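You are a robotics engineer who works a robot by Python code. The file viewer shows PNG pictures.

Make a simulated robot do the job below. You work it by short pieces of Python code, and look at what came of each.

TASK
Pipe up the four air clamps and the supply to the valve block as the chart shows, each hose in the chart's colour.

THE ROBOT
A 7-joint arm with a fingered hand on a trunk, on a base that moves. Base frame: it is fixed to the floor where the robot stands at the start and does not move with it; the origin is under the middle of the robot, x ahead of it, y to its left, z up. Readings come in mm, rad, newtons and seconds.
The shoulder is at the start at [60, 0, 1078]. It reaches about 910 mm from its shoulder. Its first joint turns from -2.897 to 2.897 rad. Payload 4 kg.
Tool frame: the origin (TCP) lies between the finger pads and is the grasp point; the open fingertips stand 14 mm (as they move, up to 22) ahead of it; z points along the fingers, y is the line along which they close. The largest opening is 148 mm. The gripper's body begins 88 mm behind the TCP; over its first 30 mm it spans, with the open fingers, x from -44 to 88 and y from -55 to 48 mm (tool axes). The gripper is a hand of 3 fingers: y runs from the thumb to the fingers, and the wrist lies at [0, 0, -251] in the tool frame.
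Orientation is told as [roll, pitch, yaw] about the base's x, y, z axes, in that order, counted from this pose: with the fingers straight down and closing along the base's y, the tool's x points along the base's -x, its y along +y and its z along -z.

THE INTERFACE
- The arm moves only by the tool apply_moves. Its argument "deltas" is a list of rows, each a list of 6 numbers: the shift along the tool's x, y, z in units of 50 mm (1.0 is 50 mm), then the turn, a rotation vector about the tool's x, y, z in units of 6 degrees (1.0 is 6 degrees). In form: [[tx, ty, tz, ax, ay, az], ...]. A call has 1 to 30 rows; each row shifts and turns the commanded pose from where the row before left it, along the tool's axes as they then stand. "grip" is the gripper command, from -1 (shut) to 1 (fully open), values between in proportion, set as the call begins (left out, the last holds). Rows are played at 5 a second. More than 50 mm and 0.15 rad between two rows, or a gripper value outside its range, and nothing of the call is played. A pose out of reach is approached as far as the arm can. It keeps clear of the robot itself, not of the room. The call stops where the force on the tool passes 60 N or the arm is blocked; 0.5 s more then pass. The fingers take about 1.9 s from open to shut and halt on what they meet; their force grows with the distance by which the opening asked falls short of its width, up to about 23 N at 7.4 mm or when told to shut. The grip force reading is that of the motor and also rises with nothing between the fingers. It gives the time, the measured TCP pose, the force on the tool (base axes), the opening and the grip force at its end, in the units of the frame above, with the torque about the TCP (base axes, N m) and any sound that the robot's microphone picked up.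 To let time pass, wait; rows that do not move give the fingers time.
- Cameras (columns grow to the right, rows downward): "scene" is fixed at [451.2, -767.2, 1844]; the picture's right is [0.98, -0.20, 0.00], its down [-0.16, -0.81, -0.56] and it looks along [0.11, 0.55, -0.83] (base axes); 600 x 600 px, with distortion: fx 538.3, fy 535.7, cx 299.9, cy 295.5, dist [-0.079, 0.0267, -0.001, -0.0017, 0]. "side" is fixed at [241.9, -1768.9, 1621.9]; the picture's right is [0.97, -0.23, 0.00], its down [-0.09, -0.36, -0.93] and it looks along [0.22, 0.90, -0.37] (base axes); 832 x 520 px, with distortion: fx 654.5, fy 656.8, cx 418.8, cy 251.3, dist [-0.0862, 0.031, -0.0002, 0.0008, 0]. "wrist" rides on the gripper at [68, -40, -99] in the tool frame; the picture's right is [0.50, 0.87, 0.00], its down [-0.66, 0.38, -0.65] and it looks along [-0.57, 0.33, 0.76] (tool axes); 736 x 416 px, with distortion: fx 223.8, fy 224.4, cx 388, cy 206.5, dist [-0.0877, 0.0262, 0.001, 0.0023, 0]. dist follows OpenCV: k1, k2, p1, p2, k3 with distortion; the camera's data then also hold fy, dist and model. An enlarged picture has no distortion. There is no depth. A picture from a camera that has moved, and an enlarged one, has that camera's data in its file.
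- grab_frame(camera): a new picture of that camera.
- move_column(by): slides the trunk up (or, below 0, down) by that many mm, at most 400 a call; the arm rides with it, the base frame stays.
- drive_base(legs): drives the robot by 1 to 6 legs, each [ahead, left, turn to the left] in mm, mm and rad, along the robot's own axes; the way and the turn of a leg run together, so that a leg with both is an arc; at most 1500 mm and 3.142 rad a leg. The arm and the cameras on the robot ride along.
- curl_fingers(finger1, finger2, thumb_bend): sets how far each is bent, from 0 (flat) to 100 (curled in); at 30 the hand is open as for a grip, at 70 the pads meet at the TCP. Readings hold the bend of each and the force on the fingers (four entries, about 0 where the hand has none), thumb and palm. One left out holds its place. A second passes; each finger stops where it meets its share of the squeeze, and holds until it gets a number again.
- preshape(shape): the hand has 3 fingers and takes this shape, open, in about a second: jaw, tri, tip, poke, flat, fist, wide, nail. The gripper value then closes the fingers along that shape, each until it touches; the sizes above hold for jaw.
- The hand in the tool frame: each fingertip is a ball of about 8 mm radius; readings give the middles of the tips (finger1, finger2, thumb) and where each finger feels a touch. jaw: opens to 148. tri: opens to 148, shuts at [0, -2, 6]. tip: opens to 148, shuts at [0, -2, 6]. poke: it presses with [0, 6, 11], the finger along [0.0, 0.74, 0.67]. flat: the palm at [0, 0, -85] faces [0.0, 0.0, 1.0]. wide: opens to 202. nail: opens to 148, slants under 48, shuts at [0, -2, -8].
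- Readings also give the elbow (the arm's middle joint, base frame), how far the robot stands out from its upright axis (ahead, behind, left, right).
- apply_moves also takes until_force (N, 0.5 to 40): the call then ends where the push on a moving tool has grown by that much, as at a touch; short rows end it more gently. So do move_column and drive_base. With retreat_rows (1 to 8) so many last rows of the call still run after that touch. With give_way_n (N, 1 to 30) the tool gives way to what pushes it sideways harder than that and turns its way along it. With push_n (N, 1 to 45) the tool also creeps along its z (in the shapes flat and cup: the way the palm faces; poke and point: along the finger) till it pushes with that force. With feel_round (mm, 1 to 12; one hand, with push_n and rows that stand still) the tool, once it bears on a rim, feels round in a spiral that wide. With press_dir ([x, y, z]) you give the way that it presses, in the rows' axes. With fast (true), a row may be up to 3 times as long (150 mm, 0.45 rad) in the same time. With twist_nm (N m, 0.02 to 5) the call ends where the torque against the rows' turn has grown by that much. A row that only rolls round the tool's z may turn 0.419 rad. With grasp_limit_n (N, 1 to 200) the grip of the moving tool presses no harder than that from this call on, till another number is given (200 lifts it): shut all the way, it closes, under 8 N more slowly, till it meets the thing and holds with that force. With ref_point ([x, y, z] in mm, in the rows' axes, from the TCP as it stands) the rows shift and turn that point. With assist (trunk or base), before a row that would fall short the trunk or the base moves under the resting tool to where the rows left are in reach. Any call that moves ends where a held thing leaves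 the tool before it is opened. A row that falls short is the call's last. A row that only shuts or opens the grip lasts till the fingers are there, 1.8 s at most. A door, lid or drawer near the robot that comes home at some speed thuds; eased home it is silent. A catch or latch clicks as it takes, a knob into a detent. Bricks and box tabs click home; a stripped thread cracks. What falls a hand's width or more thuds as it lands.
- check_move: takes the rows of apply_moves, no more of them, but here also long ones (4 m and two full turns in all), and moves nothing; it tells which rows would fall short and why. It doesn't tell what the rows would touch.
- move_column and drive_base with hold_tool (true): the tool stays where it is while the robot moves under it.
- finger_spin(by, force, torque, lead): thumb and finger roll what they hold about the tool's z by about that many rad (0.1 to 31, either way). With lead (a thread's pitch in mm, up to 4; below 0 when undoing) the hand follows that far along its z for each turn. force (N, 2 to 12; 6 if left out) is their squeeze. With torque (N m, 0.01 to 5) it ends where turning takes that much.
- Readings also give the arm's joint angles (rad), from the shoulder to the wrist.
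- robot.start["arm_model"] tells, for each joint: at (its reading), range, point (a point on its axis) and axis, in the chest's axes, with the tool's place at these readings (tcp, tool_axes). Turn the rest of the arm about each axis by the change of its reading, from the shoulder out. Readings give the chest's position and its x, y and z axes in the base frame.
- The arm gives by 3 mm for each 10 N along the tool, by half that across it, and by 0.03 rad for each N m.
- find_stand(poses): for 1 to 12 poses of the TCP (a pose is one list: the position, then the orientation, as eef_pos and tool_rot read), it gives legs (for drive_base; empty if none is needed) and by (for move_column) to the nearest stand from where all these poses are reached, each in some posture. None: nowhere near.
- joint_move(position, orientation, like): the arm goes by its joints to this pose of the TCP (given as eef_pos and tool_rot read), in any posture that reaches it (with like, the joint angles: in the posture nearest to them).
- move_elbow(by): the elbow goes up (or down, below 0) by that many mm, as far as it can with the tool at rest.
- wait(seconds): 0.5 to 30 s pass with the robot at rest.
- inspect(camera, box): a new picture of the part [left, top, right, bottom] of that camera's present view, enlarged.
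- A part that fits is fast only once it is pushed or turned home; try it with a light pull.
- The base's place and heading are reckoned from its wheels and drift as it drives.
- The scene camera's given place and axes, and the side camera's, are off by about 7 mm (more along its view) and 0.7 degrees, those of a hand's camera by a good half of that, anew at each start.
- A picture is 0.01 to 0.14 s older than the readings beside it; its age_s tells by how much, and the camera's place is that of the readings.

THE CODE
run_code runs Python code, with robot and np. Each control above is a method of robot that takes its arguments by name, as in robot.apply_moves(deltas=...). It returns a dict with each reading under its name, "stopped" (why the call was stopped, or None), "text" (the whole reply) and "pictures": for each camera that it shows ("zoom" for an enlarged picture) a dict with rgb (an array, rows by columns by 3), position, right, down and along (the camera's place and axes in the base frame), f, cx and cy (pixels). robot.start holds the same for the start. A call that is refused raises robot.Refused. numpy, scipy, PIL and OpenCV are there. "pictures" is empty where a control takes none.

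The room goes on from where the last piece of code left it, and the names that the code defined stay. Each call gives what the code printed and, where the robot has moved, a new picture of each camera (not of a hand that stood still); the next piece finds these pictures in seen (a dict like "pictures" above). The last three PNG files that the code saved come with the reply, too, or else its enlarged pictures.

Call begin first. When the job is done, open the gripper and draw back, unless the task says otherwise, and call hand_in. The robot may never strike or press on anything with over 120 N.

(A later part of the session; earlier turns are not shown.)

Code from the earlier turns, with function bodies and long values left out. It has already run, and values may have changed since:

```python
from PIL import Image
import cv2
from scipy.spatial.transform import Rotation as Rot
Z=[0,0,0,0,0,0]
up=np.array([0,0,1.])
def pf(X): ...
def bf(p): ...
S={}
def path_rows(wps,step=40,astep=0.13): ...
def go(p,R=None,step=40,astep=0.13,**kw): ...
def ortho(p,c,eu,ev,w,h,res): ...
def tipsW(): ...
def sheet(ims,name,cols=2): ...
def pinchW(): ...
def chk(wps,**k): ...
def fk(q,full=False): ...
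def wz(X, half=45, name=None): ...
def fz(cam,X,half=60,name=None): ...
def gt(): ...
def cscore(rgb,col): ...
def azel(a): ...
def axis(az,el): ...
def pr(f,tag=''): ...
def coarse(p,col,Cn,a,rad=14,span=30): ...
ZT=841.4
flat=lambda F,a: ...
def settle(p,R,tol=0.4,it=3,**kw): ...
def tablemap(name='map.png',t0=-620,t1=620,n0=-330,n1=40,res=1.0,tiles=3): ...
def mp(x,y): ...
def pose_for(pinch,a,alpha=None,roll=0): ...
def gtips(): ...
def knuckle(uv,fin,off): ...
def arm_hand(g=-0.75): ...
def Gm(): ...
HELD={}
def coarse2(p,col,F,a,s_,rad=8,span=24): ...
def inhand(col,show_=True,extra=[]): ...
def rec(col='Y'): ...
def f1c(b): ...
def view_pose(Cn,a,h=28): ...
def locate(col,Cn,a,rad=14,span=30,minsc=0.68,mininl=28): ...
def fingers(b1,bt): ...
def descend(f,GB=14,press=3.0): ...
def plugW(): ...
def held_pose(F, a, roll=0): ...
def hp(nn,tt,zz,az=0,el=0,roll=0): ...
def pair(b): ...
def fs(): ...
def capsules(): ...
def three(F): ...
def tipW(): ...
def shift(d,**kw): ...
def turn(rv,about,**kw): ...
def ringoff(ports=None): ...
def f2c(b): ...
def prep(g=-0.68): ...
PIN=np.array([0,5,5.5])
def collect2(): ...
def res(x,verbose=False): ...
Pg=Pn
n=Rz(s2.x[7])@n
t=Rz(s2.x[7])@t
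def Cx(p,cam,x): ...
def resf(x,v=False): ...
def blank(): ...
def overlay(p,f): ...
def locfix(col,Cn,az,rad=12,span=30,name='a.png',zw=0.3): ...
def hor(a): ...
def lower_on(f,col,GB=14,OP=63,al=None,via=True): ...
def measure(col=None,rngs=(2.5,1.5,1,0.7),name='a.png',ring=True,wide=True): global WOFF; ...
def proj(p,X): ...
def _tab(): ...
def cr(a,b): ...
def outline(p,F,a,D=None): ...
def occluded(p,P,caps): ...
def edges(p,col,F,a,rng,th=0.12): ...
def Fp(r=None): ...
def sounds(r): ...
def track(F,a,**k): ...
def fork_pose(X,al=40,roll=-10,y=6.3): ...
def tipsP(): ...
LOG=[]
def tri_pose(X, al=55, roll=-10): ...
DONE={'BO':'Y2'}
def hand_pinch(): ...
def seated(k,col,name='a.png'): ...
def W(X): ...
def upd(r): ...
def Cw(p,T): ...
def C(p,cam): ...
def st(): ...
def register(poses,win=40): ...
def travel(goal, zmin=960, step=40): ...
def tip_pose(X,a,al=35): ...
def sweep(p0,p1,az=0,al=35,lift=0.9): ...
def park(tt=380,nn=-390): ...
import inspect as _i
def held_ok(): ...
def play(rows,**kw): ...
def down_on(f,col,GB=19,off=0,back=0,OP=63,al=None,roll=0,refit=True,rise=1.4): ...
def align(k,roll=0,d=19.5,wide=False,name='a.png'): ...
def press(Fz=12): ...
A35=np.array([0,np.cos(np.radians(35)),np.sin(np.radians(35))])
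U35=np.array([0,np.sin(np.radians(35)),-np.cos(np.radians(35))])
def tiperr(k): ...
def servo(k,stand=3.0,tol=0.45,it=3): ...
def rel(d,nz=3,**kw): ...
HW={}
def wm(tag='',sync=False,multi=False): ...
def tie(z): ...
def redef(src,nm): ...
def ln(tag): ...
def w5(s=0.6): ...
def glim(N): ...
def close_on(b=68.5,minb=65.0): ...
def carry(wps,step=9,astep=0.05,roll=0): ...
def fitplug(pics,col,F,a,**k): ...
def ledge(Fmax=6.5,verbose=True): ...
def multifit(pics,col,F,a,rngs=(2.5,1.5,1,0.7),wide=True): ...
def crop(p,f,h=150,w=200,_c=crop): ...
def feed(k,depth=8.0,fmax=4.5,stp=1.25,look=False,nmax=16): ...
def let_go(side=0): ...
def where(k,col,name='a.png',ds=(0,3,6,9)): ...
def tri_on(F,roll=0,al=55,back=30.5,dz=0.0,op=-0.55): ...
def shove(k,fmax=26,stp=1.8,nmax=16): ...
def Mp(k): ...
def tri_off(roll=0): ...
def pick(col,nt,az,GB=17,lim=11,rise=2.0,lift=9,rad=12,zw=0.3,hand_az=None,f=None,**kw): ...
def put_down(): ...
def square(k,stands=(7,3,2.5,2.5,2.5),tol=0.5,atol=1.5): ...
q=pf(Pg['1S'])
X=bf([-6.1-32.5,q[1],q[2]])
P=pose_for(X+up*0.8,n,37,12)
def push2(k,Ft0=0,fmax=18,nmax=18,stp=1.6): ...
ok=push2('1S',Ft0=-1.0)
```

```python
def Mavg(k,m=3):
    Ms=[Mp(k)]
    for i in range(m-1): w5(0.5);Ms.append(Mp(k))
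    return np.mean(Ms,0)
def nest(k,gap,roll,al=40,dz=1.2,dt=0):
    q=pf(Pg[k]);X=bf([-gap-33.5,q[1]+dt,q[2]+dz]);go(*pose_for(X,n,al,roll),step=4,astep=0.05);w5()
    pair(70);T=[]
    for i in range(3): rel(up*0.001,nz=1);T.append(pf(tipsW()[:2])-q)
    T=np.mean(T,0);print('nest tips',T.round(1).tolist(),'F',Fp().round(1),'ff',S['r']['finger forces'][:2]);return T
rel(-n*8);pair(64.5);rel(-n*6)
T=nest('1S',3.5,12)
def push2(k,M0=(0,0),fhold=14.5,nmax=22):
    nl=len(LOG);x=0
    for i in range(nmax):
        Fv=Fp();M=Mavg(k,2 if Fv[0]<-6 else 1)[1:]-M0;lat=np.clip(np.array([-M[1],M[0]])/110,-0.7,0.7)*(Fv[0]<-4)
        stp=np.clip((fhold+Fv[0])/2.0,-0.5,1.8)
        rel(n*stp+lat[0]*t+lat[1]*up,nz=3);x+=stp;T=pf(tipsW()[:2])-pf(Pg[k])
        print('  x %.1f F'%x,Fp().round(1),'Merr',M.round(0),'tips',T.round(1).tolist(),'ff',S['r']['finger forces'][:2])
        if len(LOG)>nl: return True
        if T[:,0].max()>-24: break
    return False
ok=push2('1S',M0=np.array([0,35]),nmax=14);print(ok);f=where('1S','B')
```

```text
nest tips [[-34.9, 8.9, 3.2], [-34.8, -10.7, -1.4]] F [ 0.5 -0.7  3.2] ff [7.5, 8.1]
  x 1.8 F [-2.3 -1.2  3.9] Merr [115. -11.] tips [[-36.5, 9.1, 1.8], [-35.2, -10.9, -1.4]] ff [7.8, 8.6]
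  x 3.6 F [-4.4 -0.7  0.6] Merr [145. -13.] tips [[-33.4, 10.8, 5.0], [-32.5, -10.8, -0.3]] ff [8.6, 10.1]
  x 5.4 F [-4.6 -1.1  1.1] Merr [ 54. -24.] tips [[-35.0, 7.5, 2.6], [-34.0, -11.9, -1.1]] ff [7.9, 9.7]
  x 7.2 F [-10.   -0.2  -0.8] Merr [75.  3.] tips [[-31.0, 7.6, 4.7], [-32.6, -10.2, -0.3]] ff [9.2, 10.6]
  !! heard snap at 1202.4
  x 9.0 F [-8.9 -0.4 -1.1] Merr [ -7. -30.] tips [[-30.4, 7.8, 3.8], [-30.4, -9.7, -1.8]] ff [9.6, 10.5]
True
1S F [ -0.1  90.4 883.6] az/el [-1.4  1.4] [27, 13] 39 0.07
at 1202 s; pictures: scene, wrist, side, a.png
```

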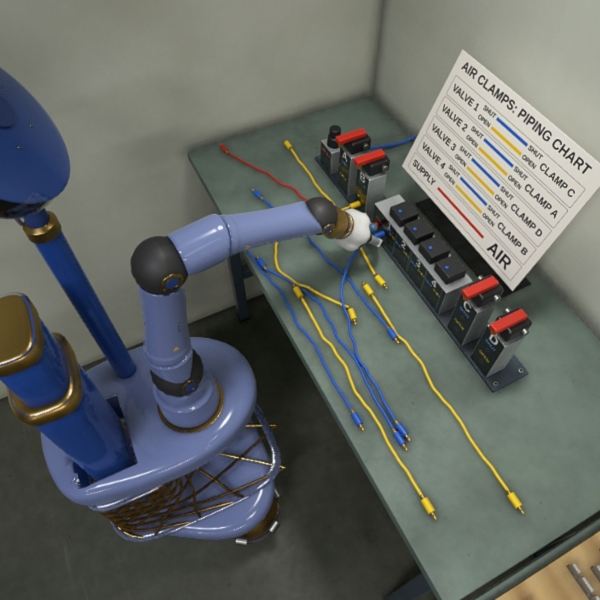

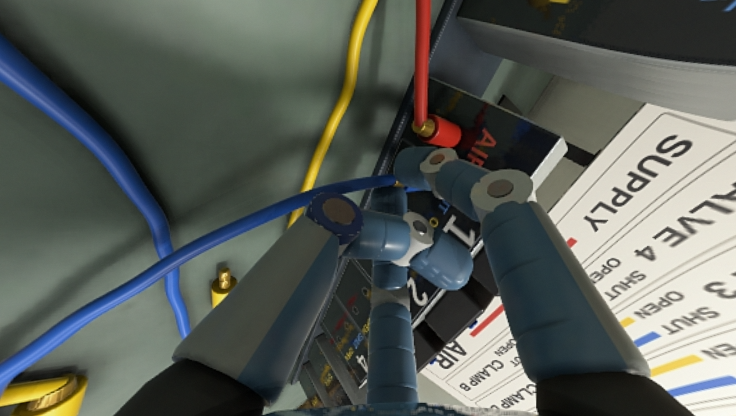

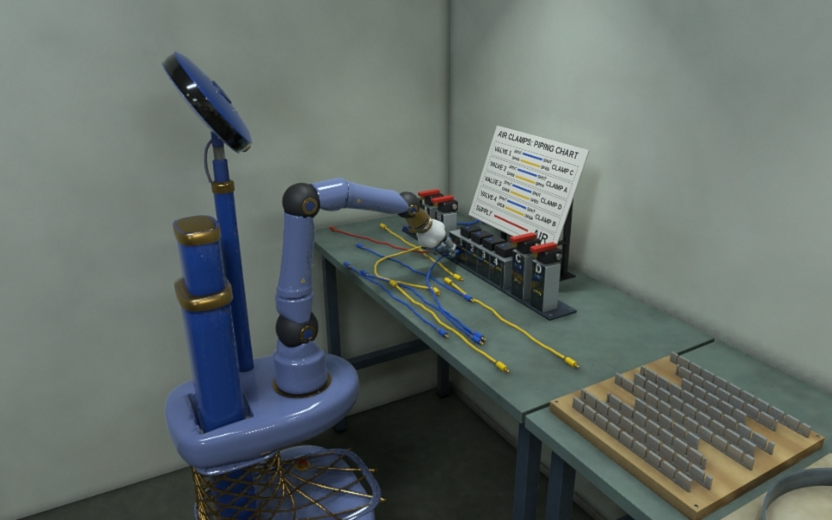

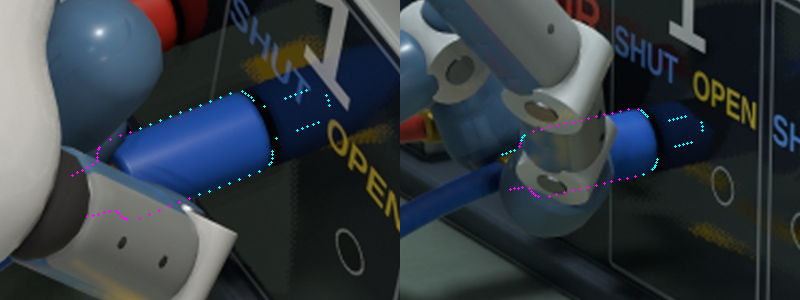

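```python
def nest_off(roll=0):
    uu=Rot.from_rotvec(n*np.radians(roll)).apply(up)
    rel(-n*min(8,max(2,-Fp()[0]*0.6)),nz=1);S['holding']=False;pair(64);rel(uu*16-n*3,step=5,nz=0);rel(uu*30-n*25,step=15,nz=0);pair(63)
nest_off(12);park();DONE['1S']='B2';seated('1S','B');tablemap()
```

```text
1S F [ -0.5  89.9 884.4] az/el [-1.8  2. ] [55, 53] 96 0.15
at 1211 s; pictures: scene, wrist, side, a.png, map.png
```

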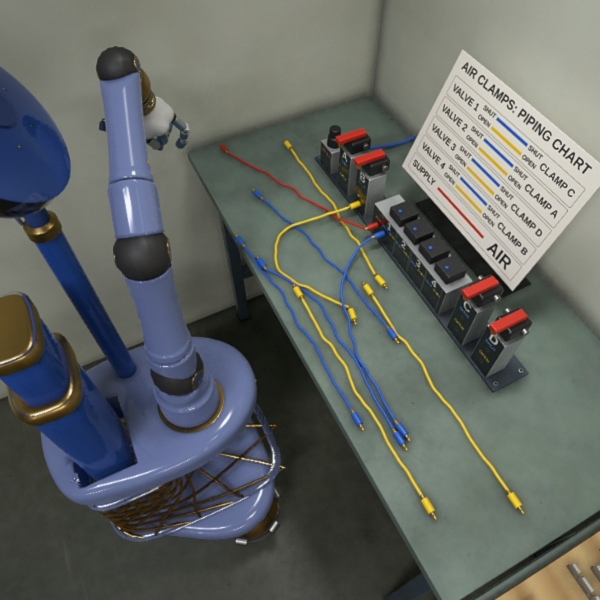

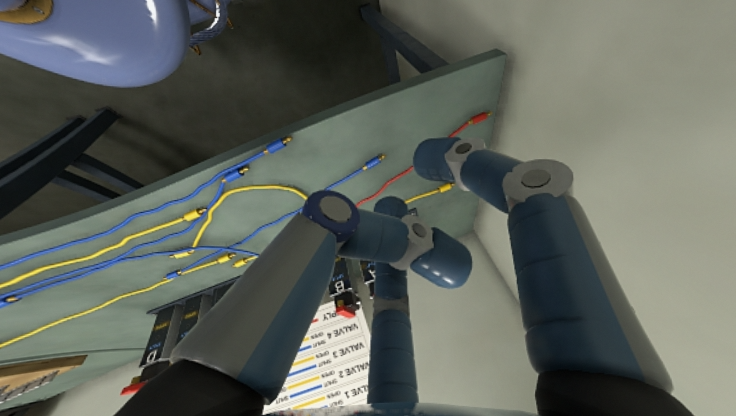

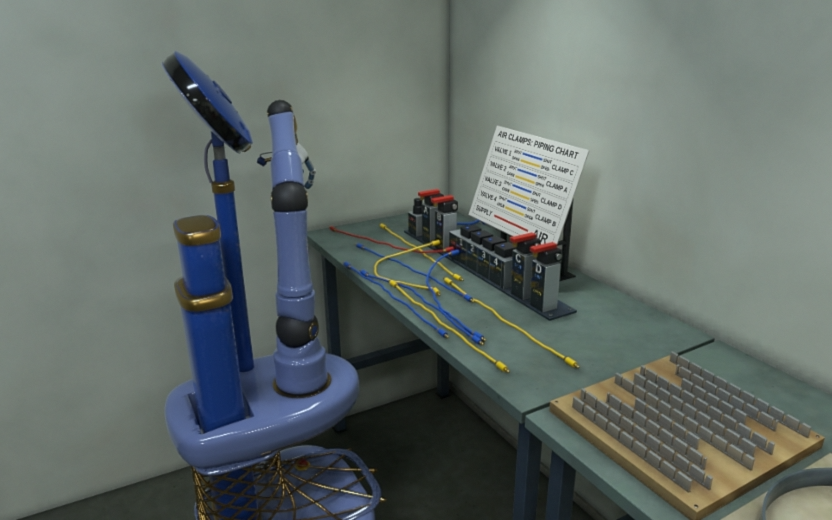

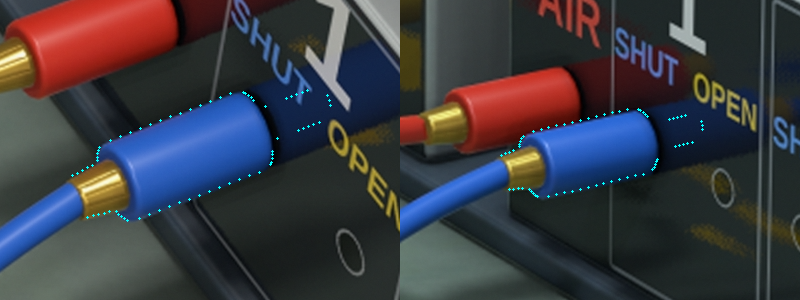

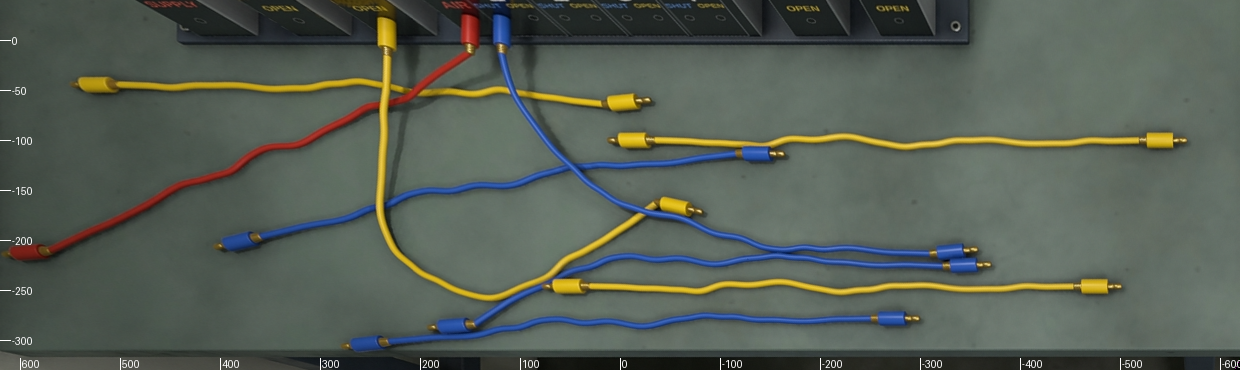

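```python
def hosefind(col,nt,az,half=12,L=14,cam='scene'):
    X=bf([*nt,ZT+2.8]);a=axis(np.radians(az),0);s_=np.cross(up,a);z=fz(cam,X,45)
    im,XX=ortho(z,X,a,s_,2*L,2*half,0.25);sc=cscore(im,col)>0.3;pts=[]
    for j in range(0,sc.shape[1],8):
        lab,m=__import__('scipy.ndimage').ndimage.label(sc[:,j]);best=None
        for q in range(1,m+1):
            I=np.where(lab==q)[0]
            if 16<=len(I)<=42 and I[0]>0 and I[-1]<sc.shape[0]-1:
                P_=0.5*(XX[I[0],j]+XX[I[-1],j]);d=abs((P_-X)@s_)
                if best is None or d<best[0]: best=(d,P_)
        if best: pts.append([(best[1]-X)@a,(best[1]-X)@s_])
    pts=np.array(pts);c=np.polyfit(pts[:,0],pts[:,1],1);X1=X+c[1]*s_;az1=az+np.degrees(np.arctan(c[0]))
    print('hose at',pf(X1).round(1),'az %.1f'%az1,len(pts),'res %.2f'%np.std(pts[:,1]-np.polyval(c,pts[:,0])));return X1,az1
HX,Haz=hosefind('B',(-123,-12),93);hosefind('B',(-123,-12),93,cam='side')
pick('Y',(-100,-12),90,lim=9,rise=1.8,GB=16,OP=64,off=-2.5,lift=10)
```

```text
hose at [-124.5  -12.1  844.2] az 94.4 14 res 0.08
hose at [-124.8  -12.1  844.2] az 94.2 14 res 0.11
fix 0.84 F [-101.4   -3.8  847.8] az/el [90.4  0.6] [67, 56] 113 0.07
wrist F [-98.8  -4.7 848.3] az/el [91.4  1.2] [48] 33 0.14
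down [[-115.3, -17.1, 851.5], [-80.0, -15.4, 851.1]] [0.4 0.1 1.4] stopped in row 12: t
bend [66.0, 66.0] ff [3.1, 2.9] gap 25.2 tips z [850.1 849.9] F [-0.1  0.1  1.3]
held behind 14.4 side -0.0 low 3.9 yaw 7.0 alpha 32.2 inl 31 gap 25.3 ff [3.5, 3.2] F [-0.3  0.4 -0.9]
at 1226 s; pictures: scene, wrist, side, b.png
```

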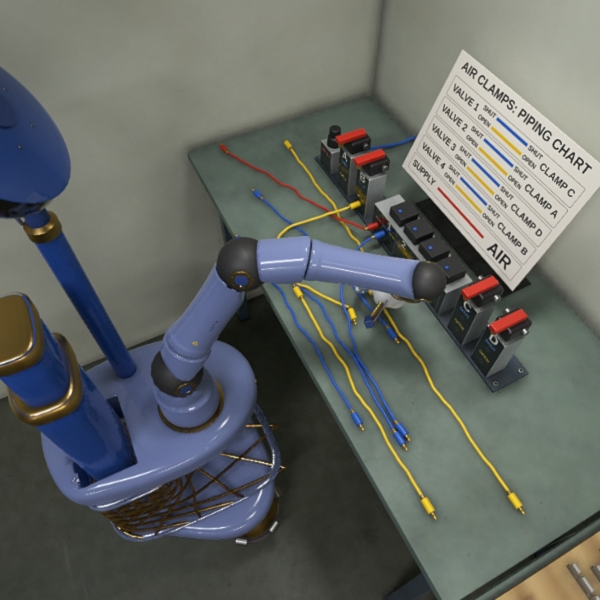

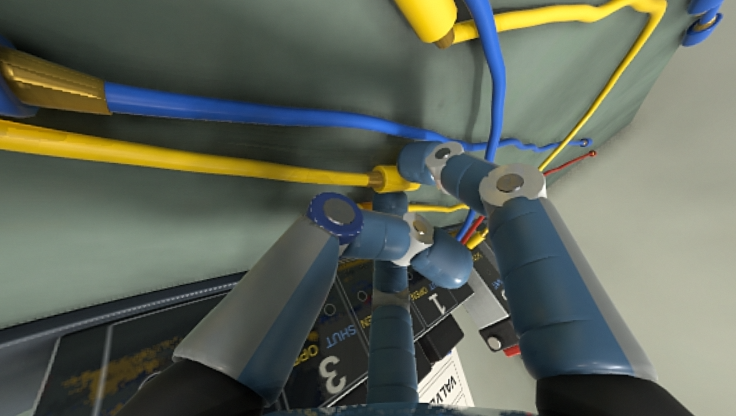

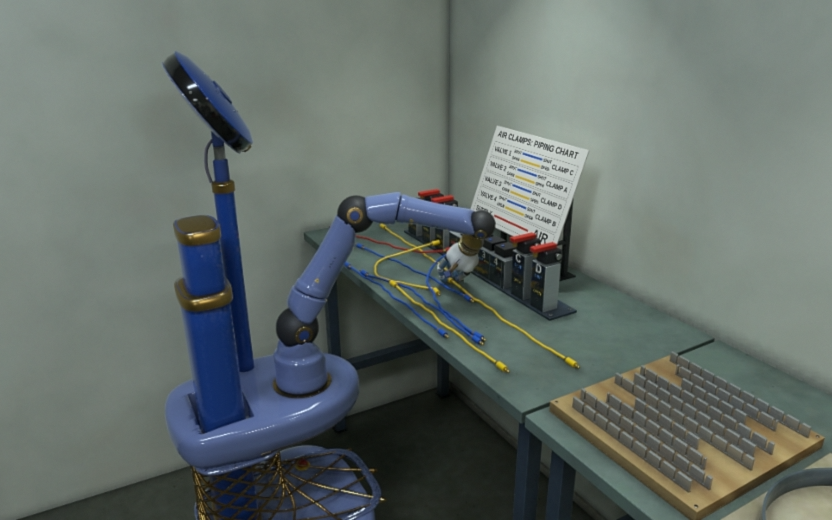

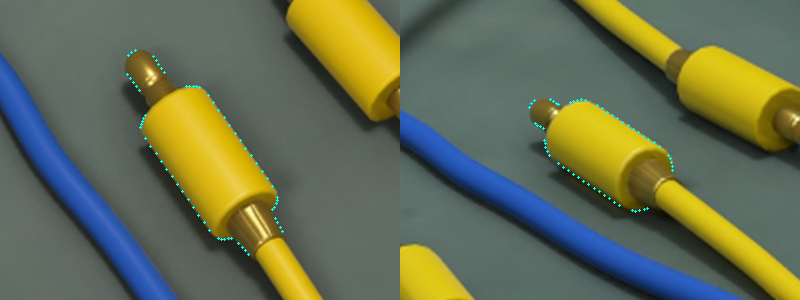

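```python
src=_i.getsource(hosefind).replace("z=fz(cam,X,45)","z=fz(cam,X,45) if cam!='wrist' else tie(wz(X,45))").replace("16<=len(I)<=42","16<=len(I)<=(42 if cam!='wrist' else 70)");redef(src,'hosefind')
X1,az1=hosefind('B',(-122,-24),94,half=14,L=12,cam='wrist')
def over(X1,az1,z=856.5):
    F,a=plugW();a1=axis(np.radians(az1),0);c=pinchW();c1=X1+a1*((c-X1)@a1);b=(F-c)@a
    P=held_pose(c1*[1,1,0]+up*z+a1*b,a1);go(*P,step=6,astep=0.04)
def ride(target=-0.4,Fmax=9,nmax=11):
    ims=[]
    for i in range(nmax):
        rel(-up*1.2,nz=2);wm(' z %.1f'%tipsW()[:2,2].mean());ims.append(S['ov'])
        q=HW['F']+((PIN-HW['F'])@HW['a'])*HW['a']-PIN
        if min(S['r']['finger forces'][:2])<1.0: raise RuntimeError('lost')
        if (-q@U35<target and Fp()[2]>1.5) or Fp()[2]>Fmax: break
    return ims
over(X1,az1);wm('over');i0=S['ov'];ims=ride()
i3=cv2.resize(fz('side',pinchW(),36)['rgb'],(480,300));rel(up*9,step=3);wm('lifted',multi=True,sync=True);sheet([i0,ims[-1],i3,S['ov']],'a.png',4)
```

```text
hose at [-123.2  -24.1  844.2] az 92.4 12 res 0.07
over behind 13.2 side 0.9 low 3.4 yaw 10.6 alpha 32.5 inl 34 gap 25.7 ff [3.6, 3.3] F [ 0.2  0.6 -0.2]
 z 857.9 behind 13.0 side 0.9 low 3.3 yaw 11.1 alpha 32.1 inl 32 gap 25.7 ff [3.7, 3.4] F [ 0.1 -0.2 -0.5]
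 z 856.6 behind 13.2 side 0.8 low 3.4 yaw 10.3 alpha 32.2 inl 32 gap 25.7 ff [3.6, 3.3] F [0.1 0.2 0.1]
 z 856.3 behind 13.1 side 0.8 low 3.2 yaw 10.1 alpha 31.9 inl 32 gap 25.7 ff [3.7, 3.9] F [ 0.7 -0.3  0.7]
 z 854.9 behind 13.0 side 0.8 low 3.3 yaw 11.6 alpha 30.8 inl 26 gap 24.3 ff [3.5, 3.5] F [ 0.4 -0.4  0.6]
 z 853.2 behind 13.4 side 0.2 low 3.8 yaw 13.6 alpha 29.5 inl 29 gap 24.3 ff [3.7, 3.4] F [-0.1 -0.1 -0. ]
 z 853.0 behind 13.4 side 0.1 low 3.9 yaw 13.3 alpha 29.4 inl 29 gap 24.3 ff [3.6, 3.4] F [-0.1 -0.1 -0. ]
 z 852.9 behind 13.4 side -0.0 low 3.7 yaw 12.8 alpha 29.7 inl 30 gap 24.3 ff [3.6, 4.3] F [ 0.7 -0.   2.4]
 z 852.6 behind 13.4 side 0.0 low 3.5 yaw 11.9 alpha 29.9 inl 29 gap 24.3 ff [3.5, 4.5] F [ 0.8 -0.4  3.6]
 z 852.7 behind 13.7 side -0.4 low 3.3 yaw 11.2 alpha 30.6 inl 31 gap 25.0 ff [3.3, 4.9] F [-0.3 -1.1  5.9]
 z 852.2 behind 13.8 side -0.5 low 3.2 yaw 11.1 alpha 30.7 inl 30 gap 26.5 ff [2.8, 5.1] F [-0.8 -1.6  8.2]
 z 851.3 behind 14.6 side -1.3 low 2.9 yaw 9.2 alpha 29.8 inl 29 gap 25.0 ff [2.1, 4.9] F [ 0.2 -2.6  9.4]
lifted behind 15.5 side 0.2 low 3.9 yaw 3.1 alpha 28.0 inl 32 gap 24.7 ff [2.9, 3.0] F [-0.3 -0.3 -0.1]
at 1238 s; pictures: scene, wrist, side, a.png
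```

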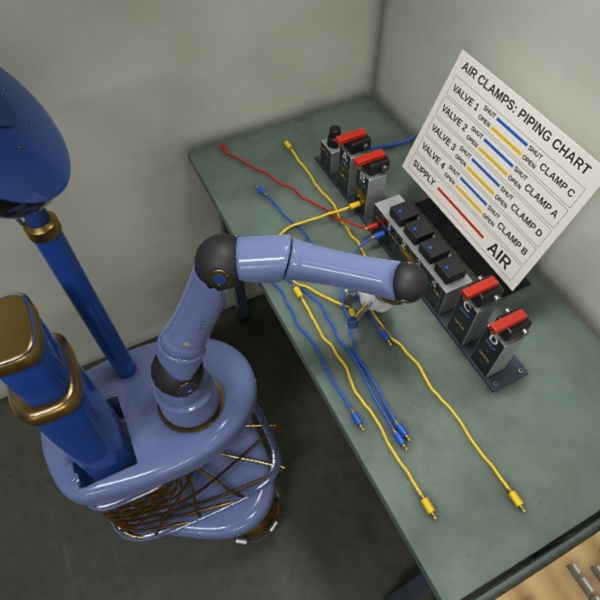

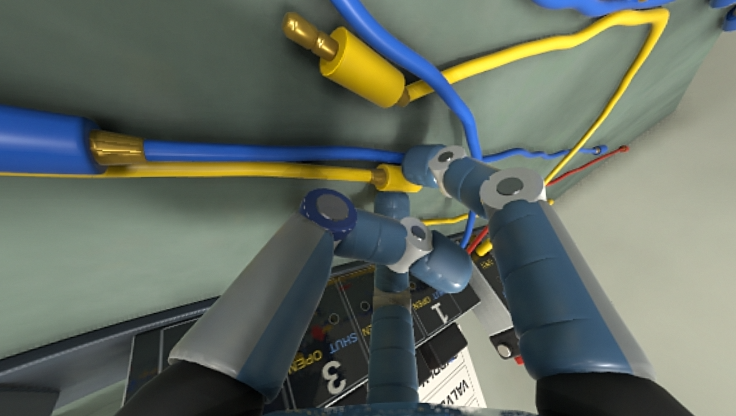

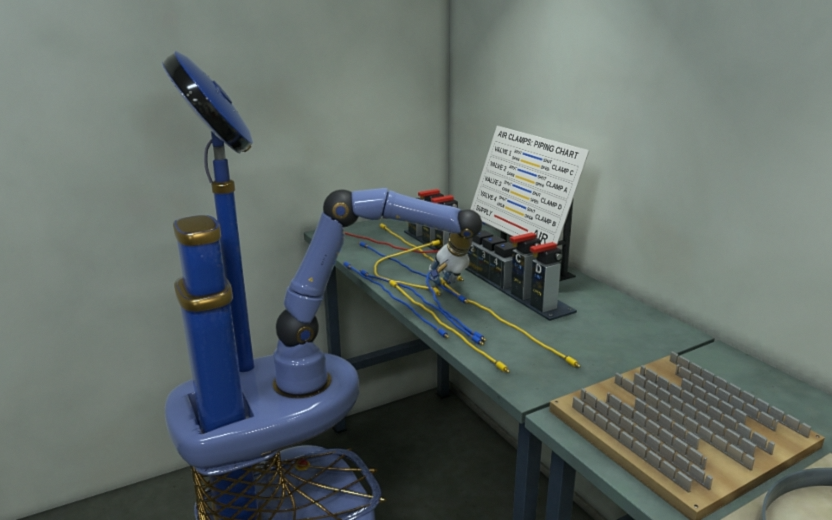

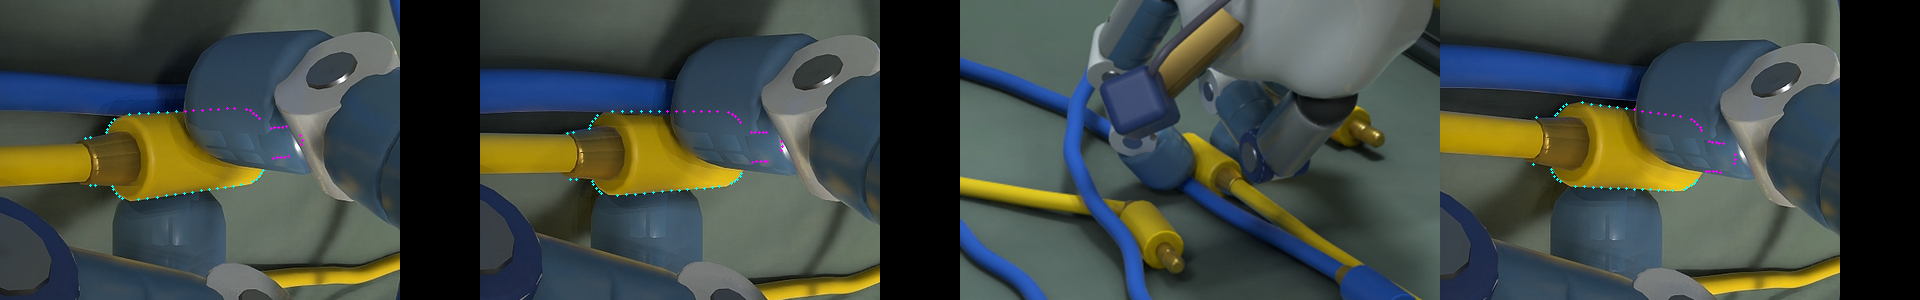

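```python
rel(n*22,step=6);wm('moved');
glim(14);w5(1.0);wm('lim14')
pair(69.5);wm('recmd 69.5');w5(1.0);wm('later');Image.fromarray(S['ov']).save('a.png')
```

```text
moved behind 17.0 side -0.4 low 4.9 yaw -0.6 alpha 27.6 inl 36 gap 24.7 ff [3.0, 3.0] F [-0.2  0.3 -0.1]
lim14 behind 14.3 side -0.0 low 1.8 yaw 1.0 alpha 27.6 inl 2 gap 15.1 ff [2.6, 2.3] F [-0.1 -0.2  2.8]
recmd 69.5 behind 16.3 side -0.2 low 8.7 yaw 2.9 alpha 29.4 inl 12 gap 15.1 ff [4.3, 0.0] F [-0.  -0.   1.6]
later behind 14.8 side -0.6 low 6.7 yaw 5.1 alpha 27.9 inl 10 gap 14.7 ff [3.6, 0.0] F [0.1 0.1 1.8]
at 1245 s; pictures: scene, wrist, side, a.png
```

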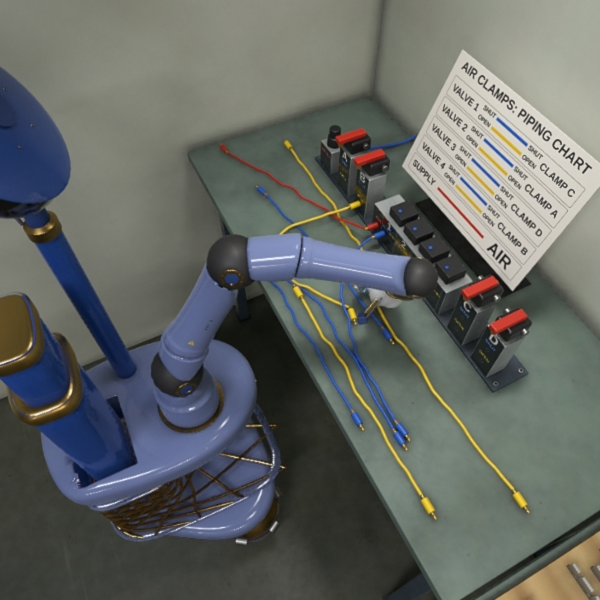

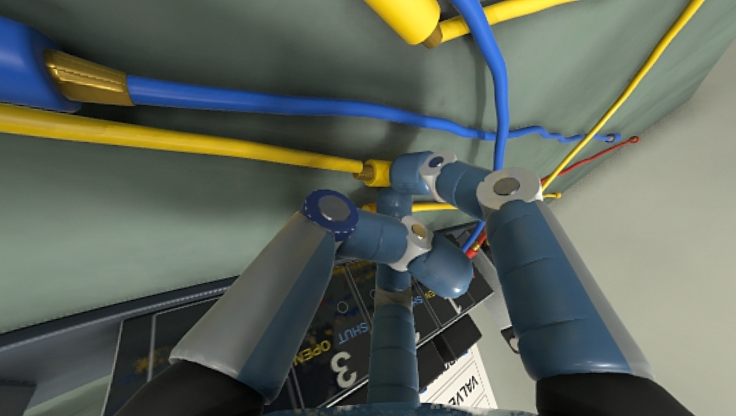

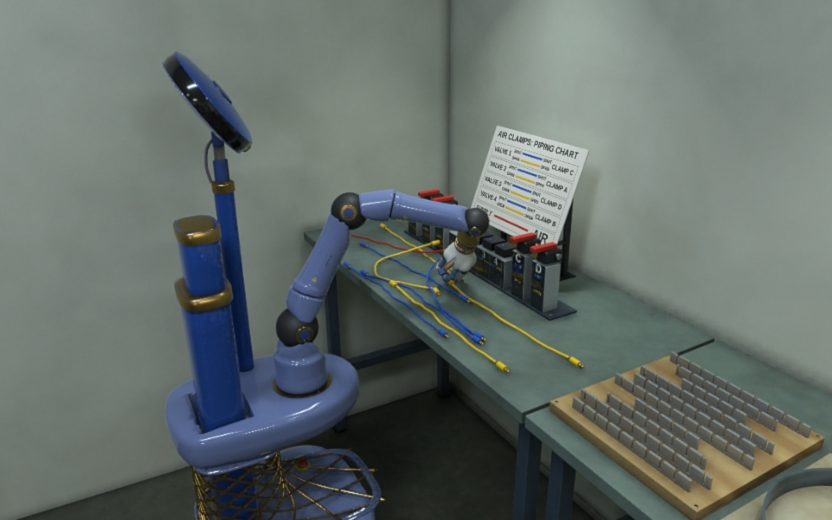

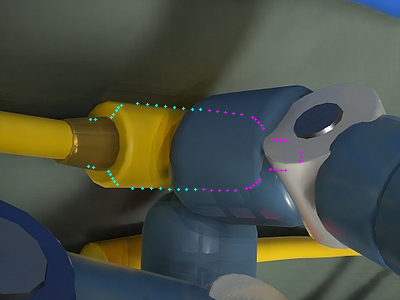

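```python
S['holding']=False;pair(63);rel(up*40,step=15);park()
f=locfix('Y',bf([-98,-18,848]),88,rad=14)
HX,Haz=hosefind('Y',(-59,38),85);tablemap(t0=-300,t1=300,n0=-300,n1=40,res=0.6,tiles=2)
```

```text
fix 0.71 F [-104.   -26.5  847.9] az/el [85.1  0.2] [67, 50] 110 0.08
hose at [-61.2  38.2 844.2] az 83.8 14 res 0.06
at 1253 s; pictures: scene, wrist, side, a.png, map.png
```

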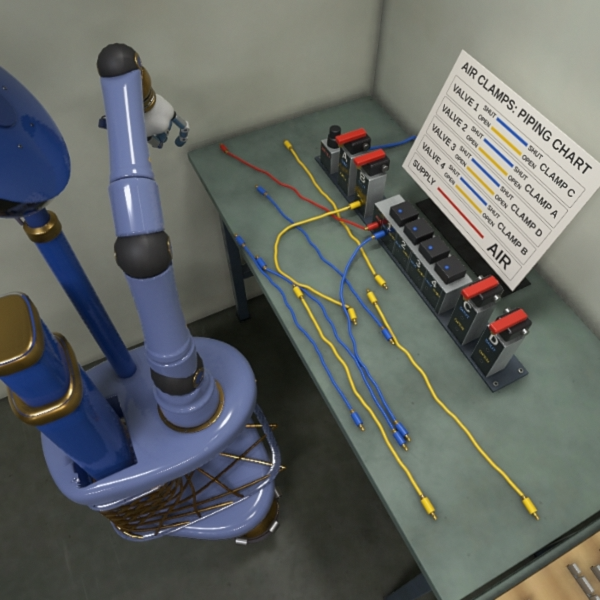

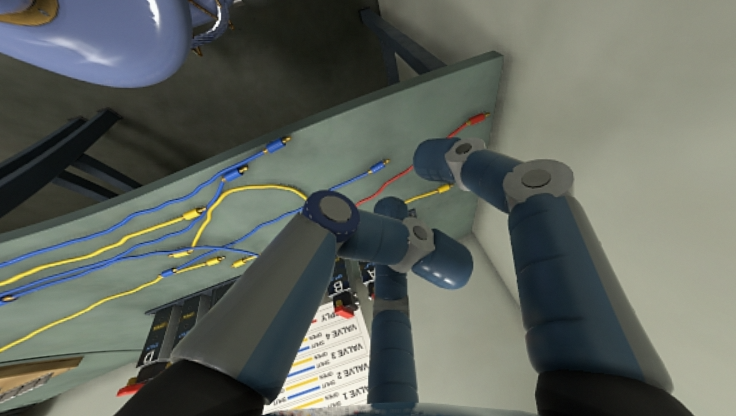

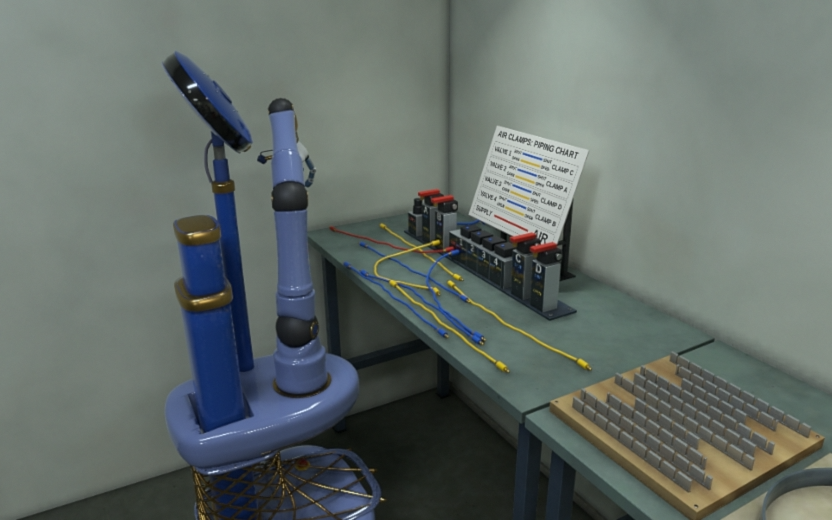

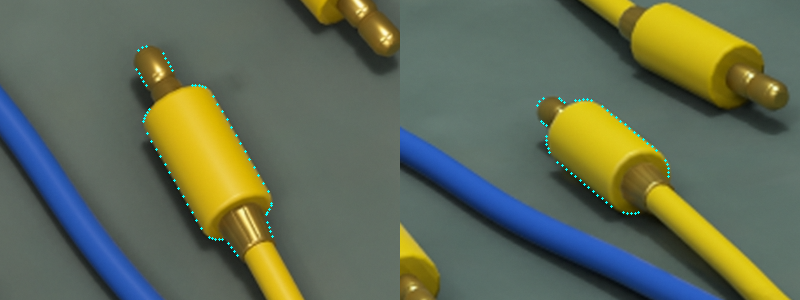

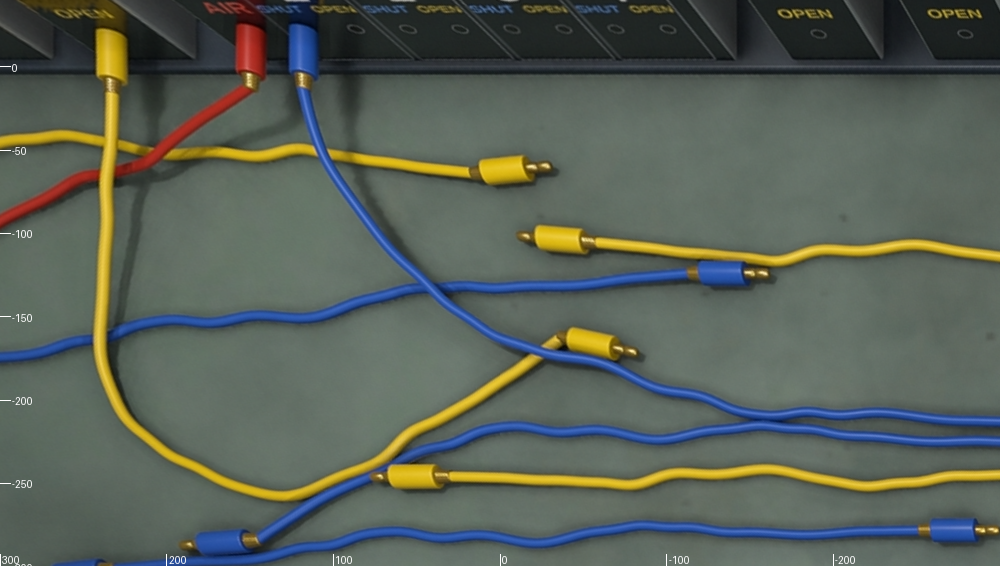

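```python
pick('Y',None,None,f=f,lim=16,rise=1.8,GB=17,lift=11)
a1=axis(np.radians(42),0);F1=pf(HX+12*a1)
carry([(-96,5,859,72),(-76,30,859,54),(F1[0],F1[1],857.5,42)],step=7,astep=0.04);wm(sync=True)
f=measure(ring=False,wide=False)
```

```text
wrist F [-103.6  -26.7  848.2] az/el [85.4  0.6] [51] 41 0.13
down [[-121.2, -35.5, 851.9], [-84.2, -40.7, 851.0]] [0.1 0.7 2.7] stopped in row 8: th
bend [67.0, 66.0] ff [5.8, 9.3] gap 23.5 tips z [849.5 849.2] F [0.5 0.3 3.5]
held behind 10.2 side -0.9 low 2.0 yaw -4.5 alpha 34.1 inl 27 gap 25.0 ff [5.2, 5.5] F [-0.7  0.6  0. ]
(-96, 5, 859, 72) F [-0.7  1.1 -1.1] ff [5.3, 5.5] gap 25.0
(-76, 30, 859, 54) F [-0.6  0.5 -0.9] ff [5.3, 5.6] gap 25.0
(np.float64(-52.278936402530746), np.float64(46.221751375737625), 857.5, 42) F [-0.2 -0.3 -0.3] ff [5.1, 5.4] gap 23.4
 behind 9.6 side -0.7 low 2.7 yaw -0.5 alpha 32.3 inl 25 gap 23.4 ff [5.1, 5.4] F [-0.2 -0.3 -0.3]
held F [-51.2  46.9 855.5] az/el [45.9  3.2] [33, 16, 0] 40 0.09
   tip [-41.5  56.9 856.3] yaw/alpha [-0.6 31. ] pinch behind 11.6 side -0.7 above 4.0 woff [0. 0. 0.]
at 1273 s; pictures: scene, wrist, side, a.png
```

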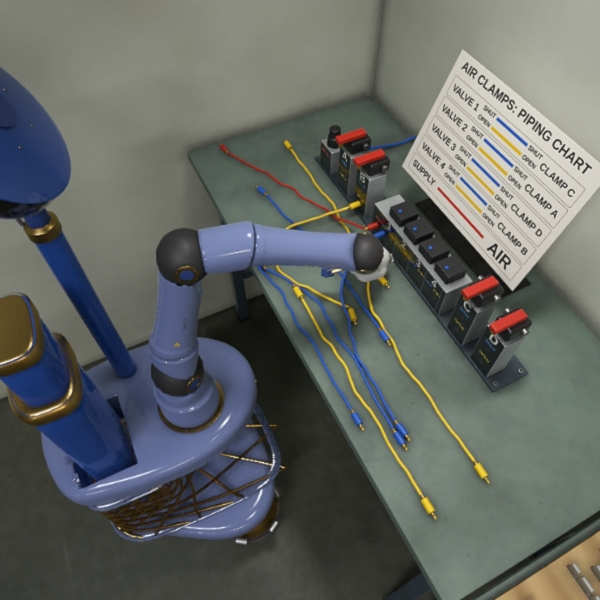

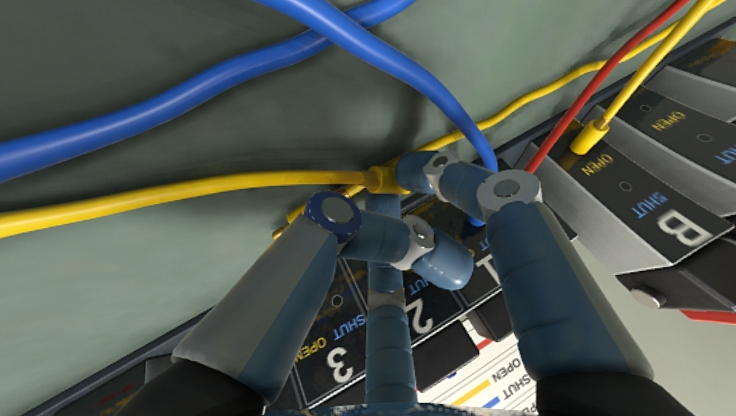

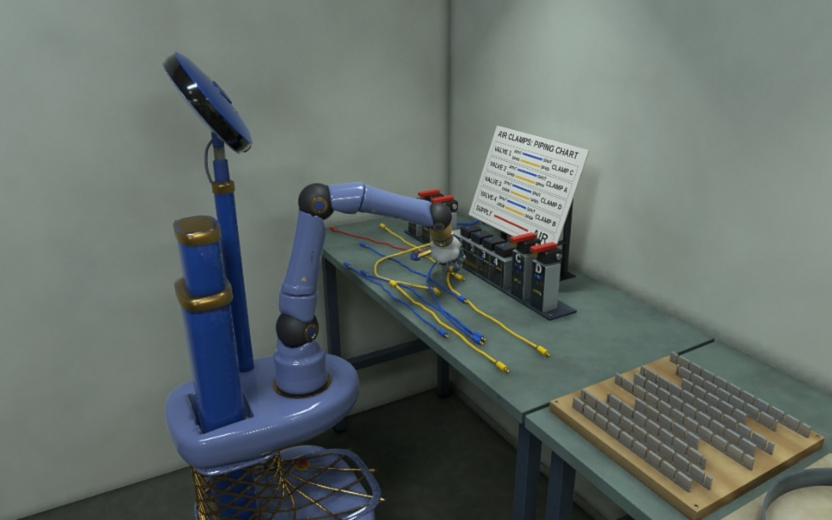

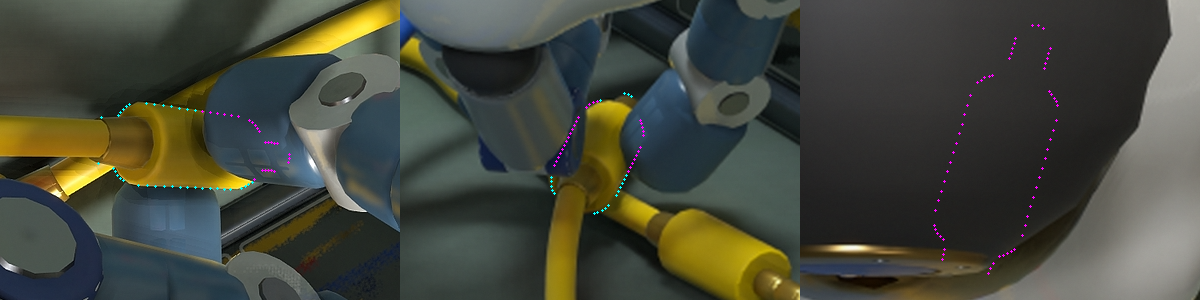

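```python
def regrip(rise=4.3,back=3.0,b=68.5,dz=None):
    F,a=plugW();ah=hor(a);col=HELD['col'];c=F-13*a
    rel(-up*max(0.5,(c[2]-852.3) if dz is None else dz),step=2,nz=1);S['holding']=False;pair(63);glim(200)
    rel(-ah*back,step=3,nz=0)
    r=upd(robot.apply_moves(deltas=path_rows([(S['p']-up*13,None)],step=1.0),until_force=2.0));w5(0.5)
    print('down',pf(tipsW()[:2]).round(1).tolist(),Fp().round(1),(r['stopped'] or 'NO TOUCH')[:20]);rel(up*rise,nz=1)
    G=Gm();c1=c*[1,1,0]+up*852.6;HELD.update(F=G.T@(c1+13*ah-S['p']),a=G.T@ah);HW.clear();wm('resting',multi=True);return S['ov']
i0=regrip(dz=2.8);i1=cv2.resize(fz('side',pinchW(),36)['rgb'],(480,300));sheet([i0,i1],'a.png')
```

```text
down [[-72.8, 53.1, 851.6], [-46.4, 28.4, 852.7]] [ 0.2 -0.1  0.6] stopped in row 11: t
resting behind 14.8 side 0.8 low 1.2 yaw 6.2 alpha 36.3 inl 17 gap 36.1 ff [0.1, 0.0] F [ 0.2 -0.3 -0.6]
at 1281 s; pictures: scene, wrist, side, a.png
```

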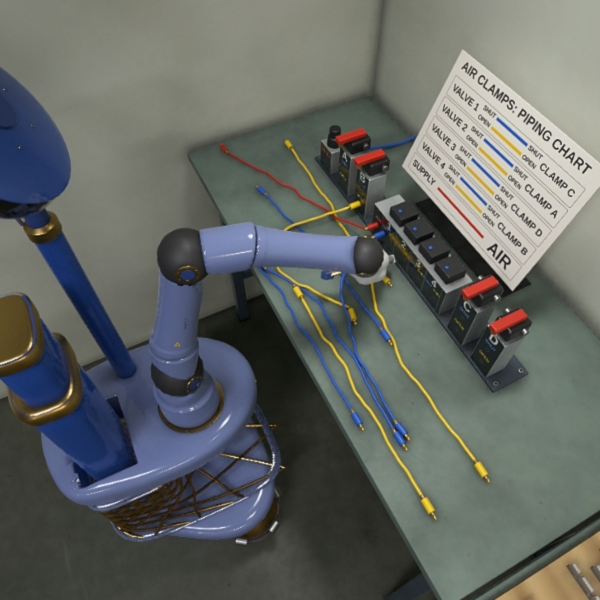

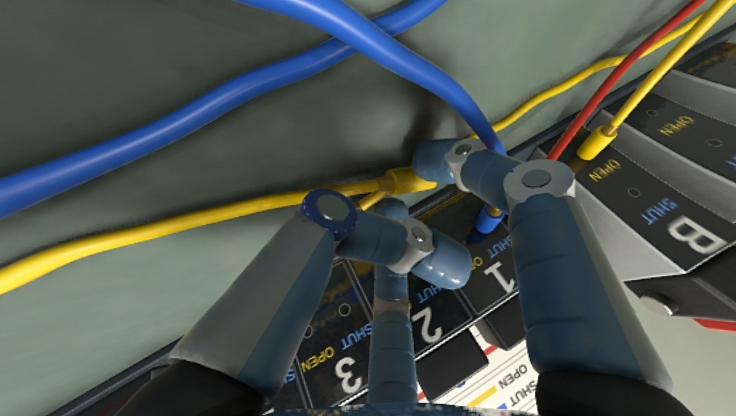

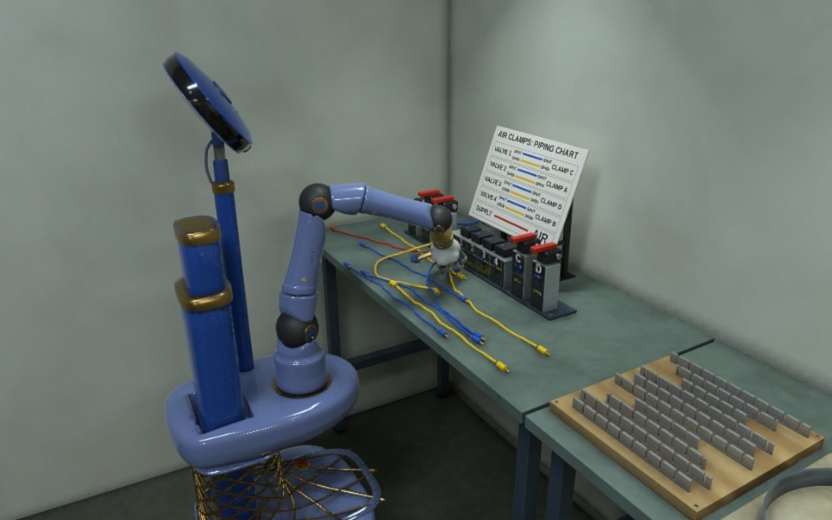

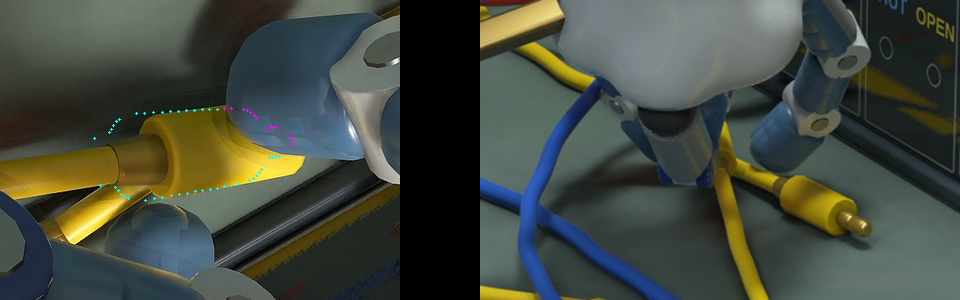

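```python
ah=HW['a'];HW.update(F=HW['F']+6*ah+np.array([1.5,0,0]),a=Rot.from_rotvec(U35*np.radians(8)).apply(ah));wm('resting',multi=True,sync=True);i0=S['ov']
F,a=plugW();print('plug',pf(F).round(1),np.degrees(azel(a)).round(1),'pinch',pf(pinchW()).round(1),'tips',pf(tipsW()[:2]).round(1).tolist())
Image.fromarray(i0).save('a.png')
```

```text
resting behind 20.4 side 1.4 low 0.5 yaw 21.7 alpha 26.0 inl 37 gap 36.1 ff [0.1, 0.0] F [ 0.2 -0.3 -0.6]
plug [-57.   56.6 855.1] [68.3  7.4] pinch [-63.1  37.1 853. ] tips [[-72.1, 53.5, 855.3], [-45.8, 28.7, 856.4]]
at 1281 s; pictures: a.png
```

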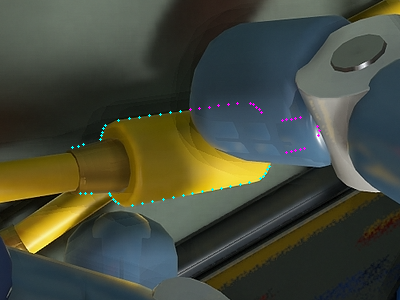

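```python
c=F-13.5*a;Q=Rot.from_rotvec(up*np.radians(12)).as_matrix();pc=pinchW();tgt=c*[1,1,0]+up*(pc[2]-0.6)
upd(robot.apply_moves(deltas=path_rows([(tgt+Q@(S['p']-pc),Q@S['R'])],step=3,astep=0.05)+[Z]))
G=Gm();a2=Q@hor(G@A35);HELD.update(F=PIN+13.5*A35,a=A35.copy())
if close_on():
    rel(up*7,step=3);wm('held',multi=True,sync=True);Image.fromarray(S['ov']).save('a.png')
```

```text
bend [67.0, 67.0] ff [4.9, 3.6] gap 24.4 tips z [852.5 853.9] F [-0.4  0.7  1.6]
held behind 11.9 side -0.0 low -0.1 yaw 2.4 alpha 35.2 inl 4 gap 21.7 ff [0.1, 0.1] F [0.5 0.8 0.3]
at 1285 s; pictures: scene, wrist, side, a.png
```

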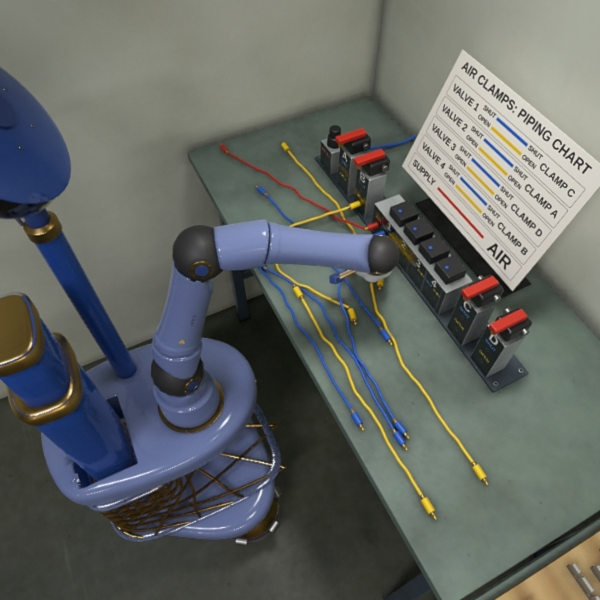

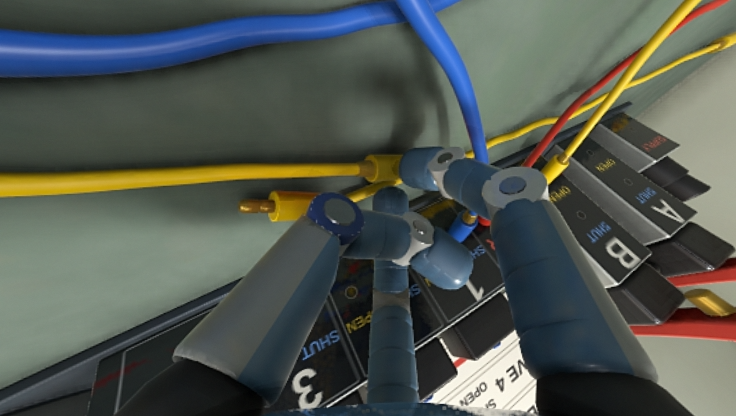

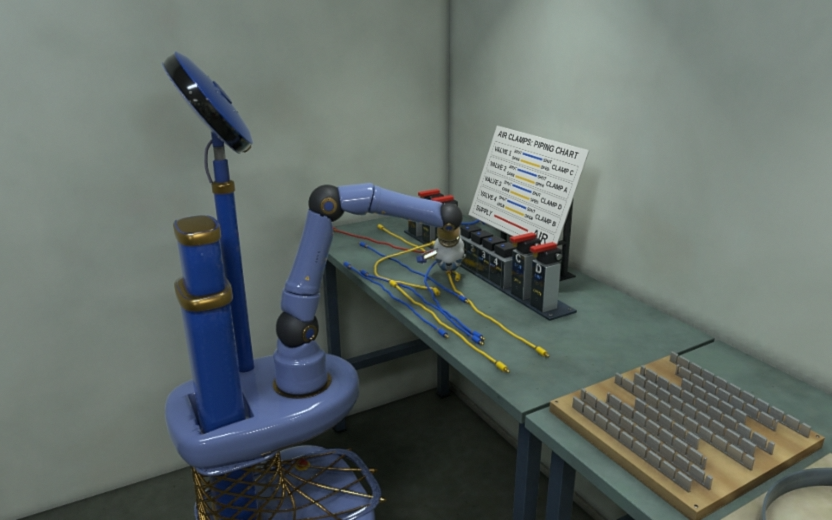

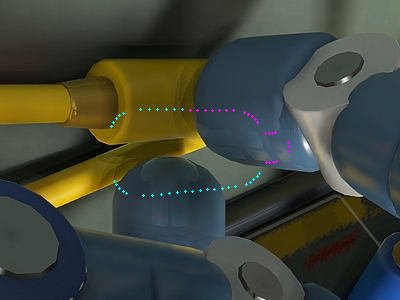

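```python
S['holding']=False;pair(63);rel(up*40,step=15);park();tablemap('m0.png')
f=locfix('Y',mp(1082,152),-88,rad=25);print(pf(f['F']))
```

```text
fix 0.82 F [-127.9 -481.8  847.8] az/el [-90.7   0.3] [75, 63] 121 0.1
[-127.8838526  -481.80659034  847.80217348]
at 1291 s; pictures: scene, wrist, side, m0.png, a.png
```

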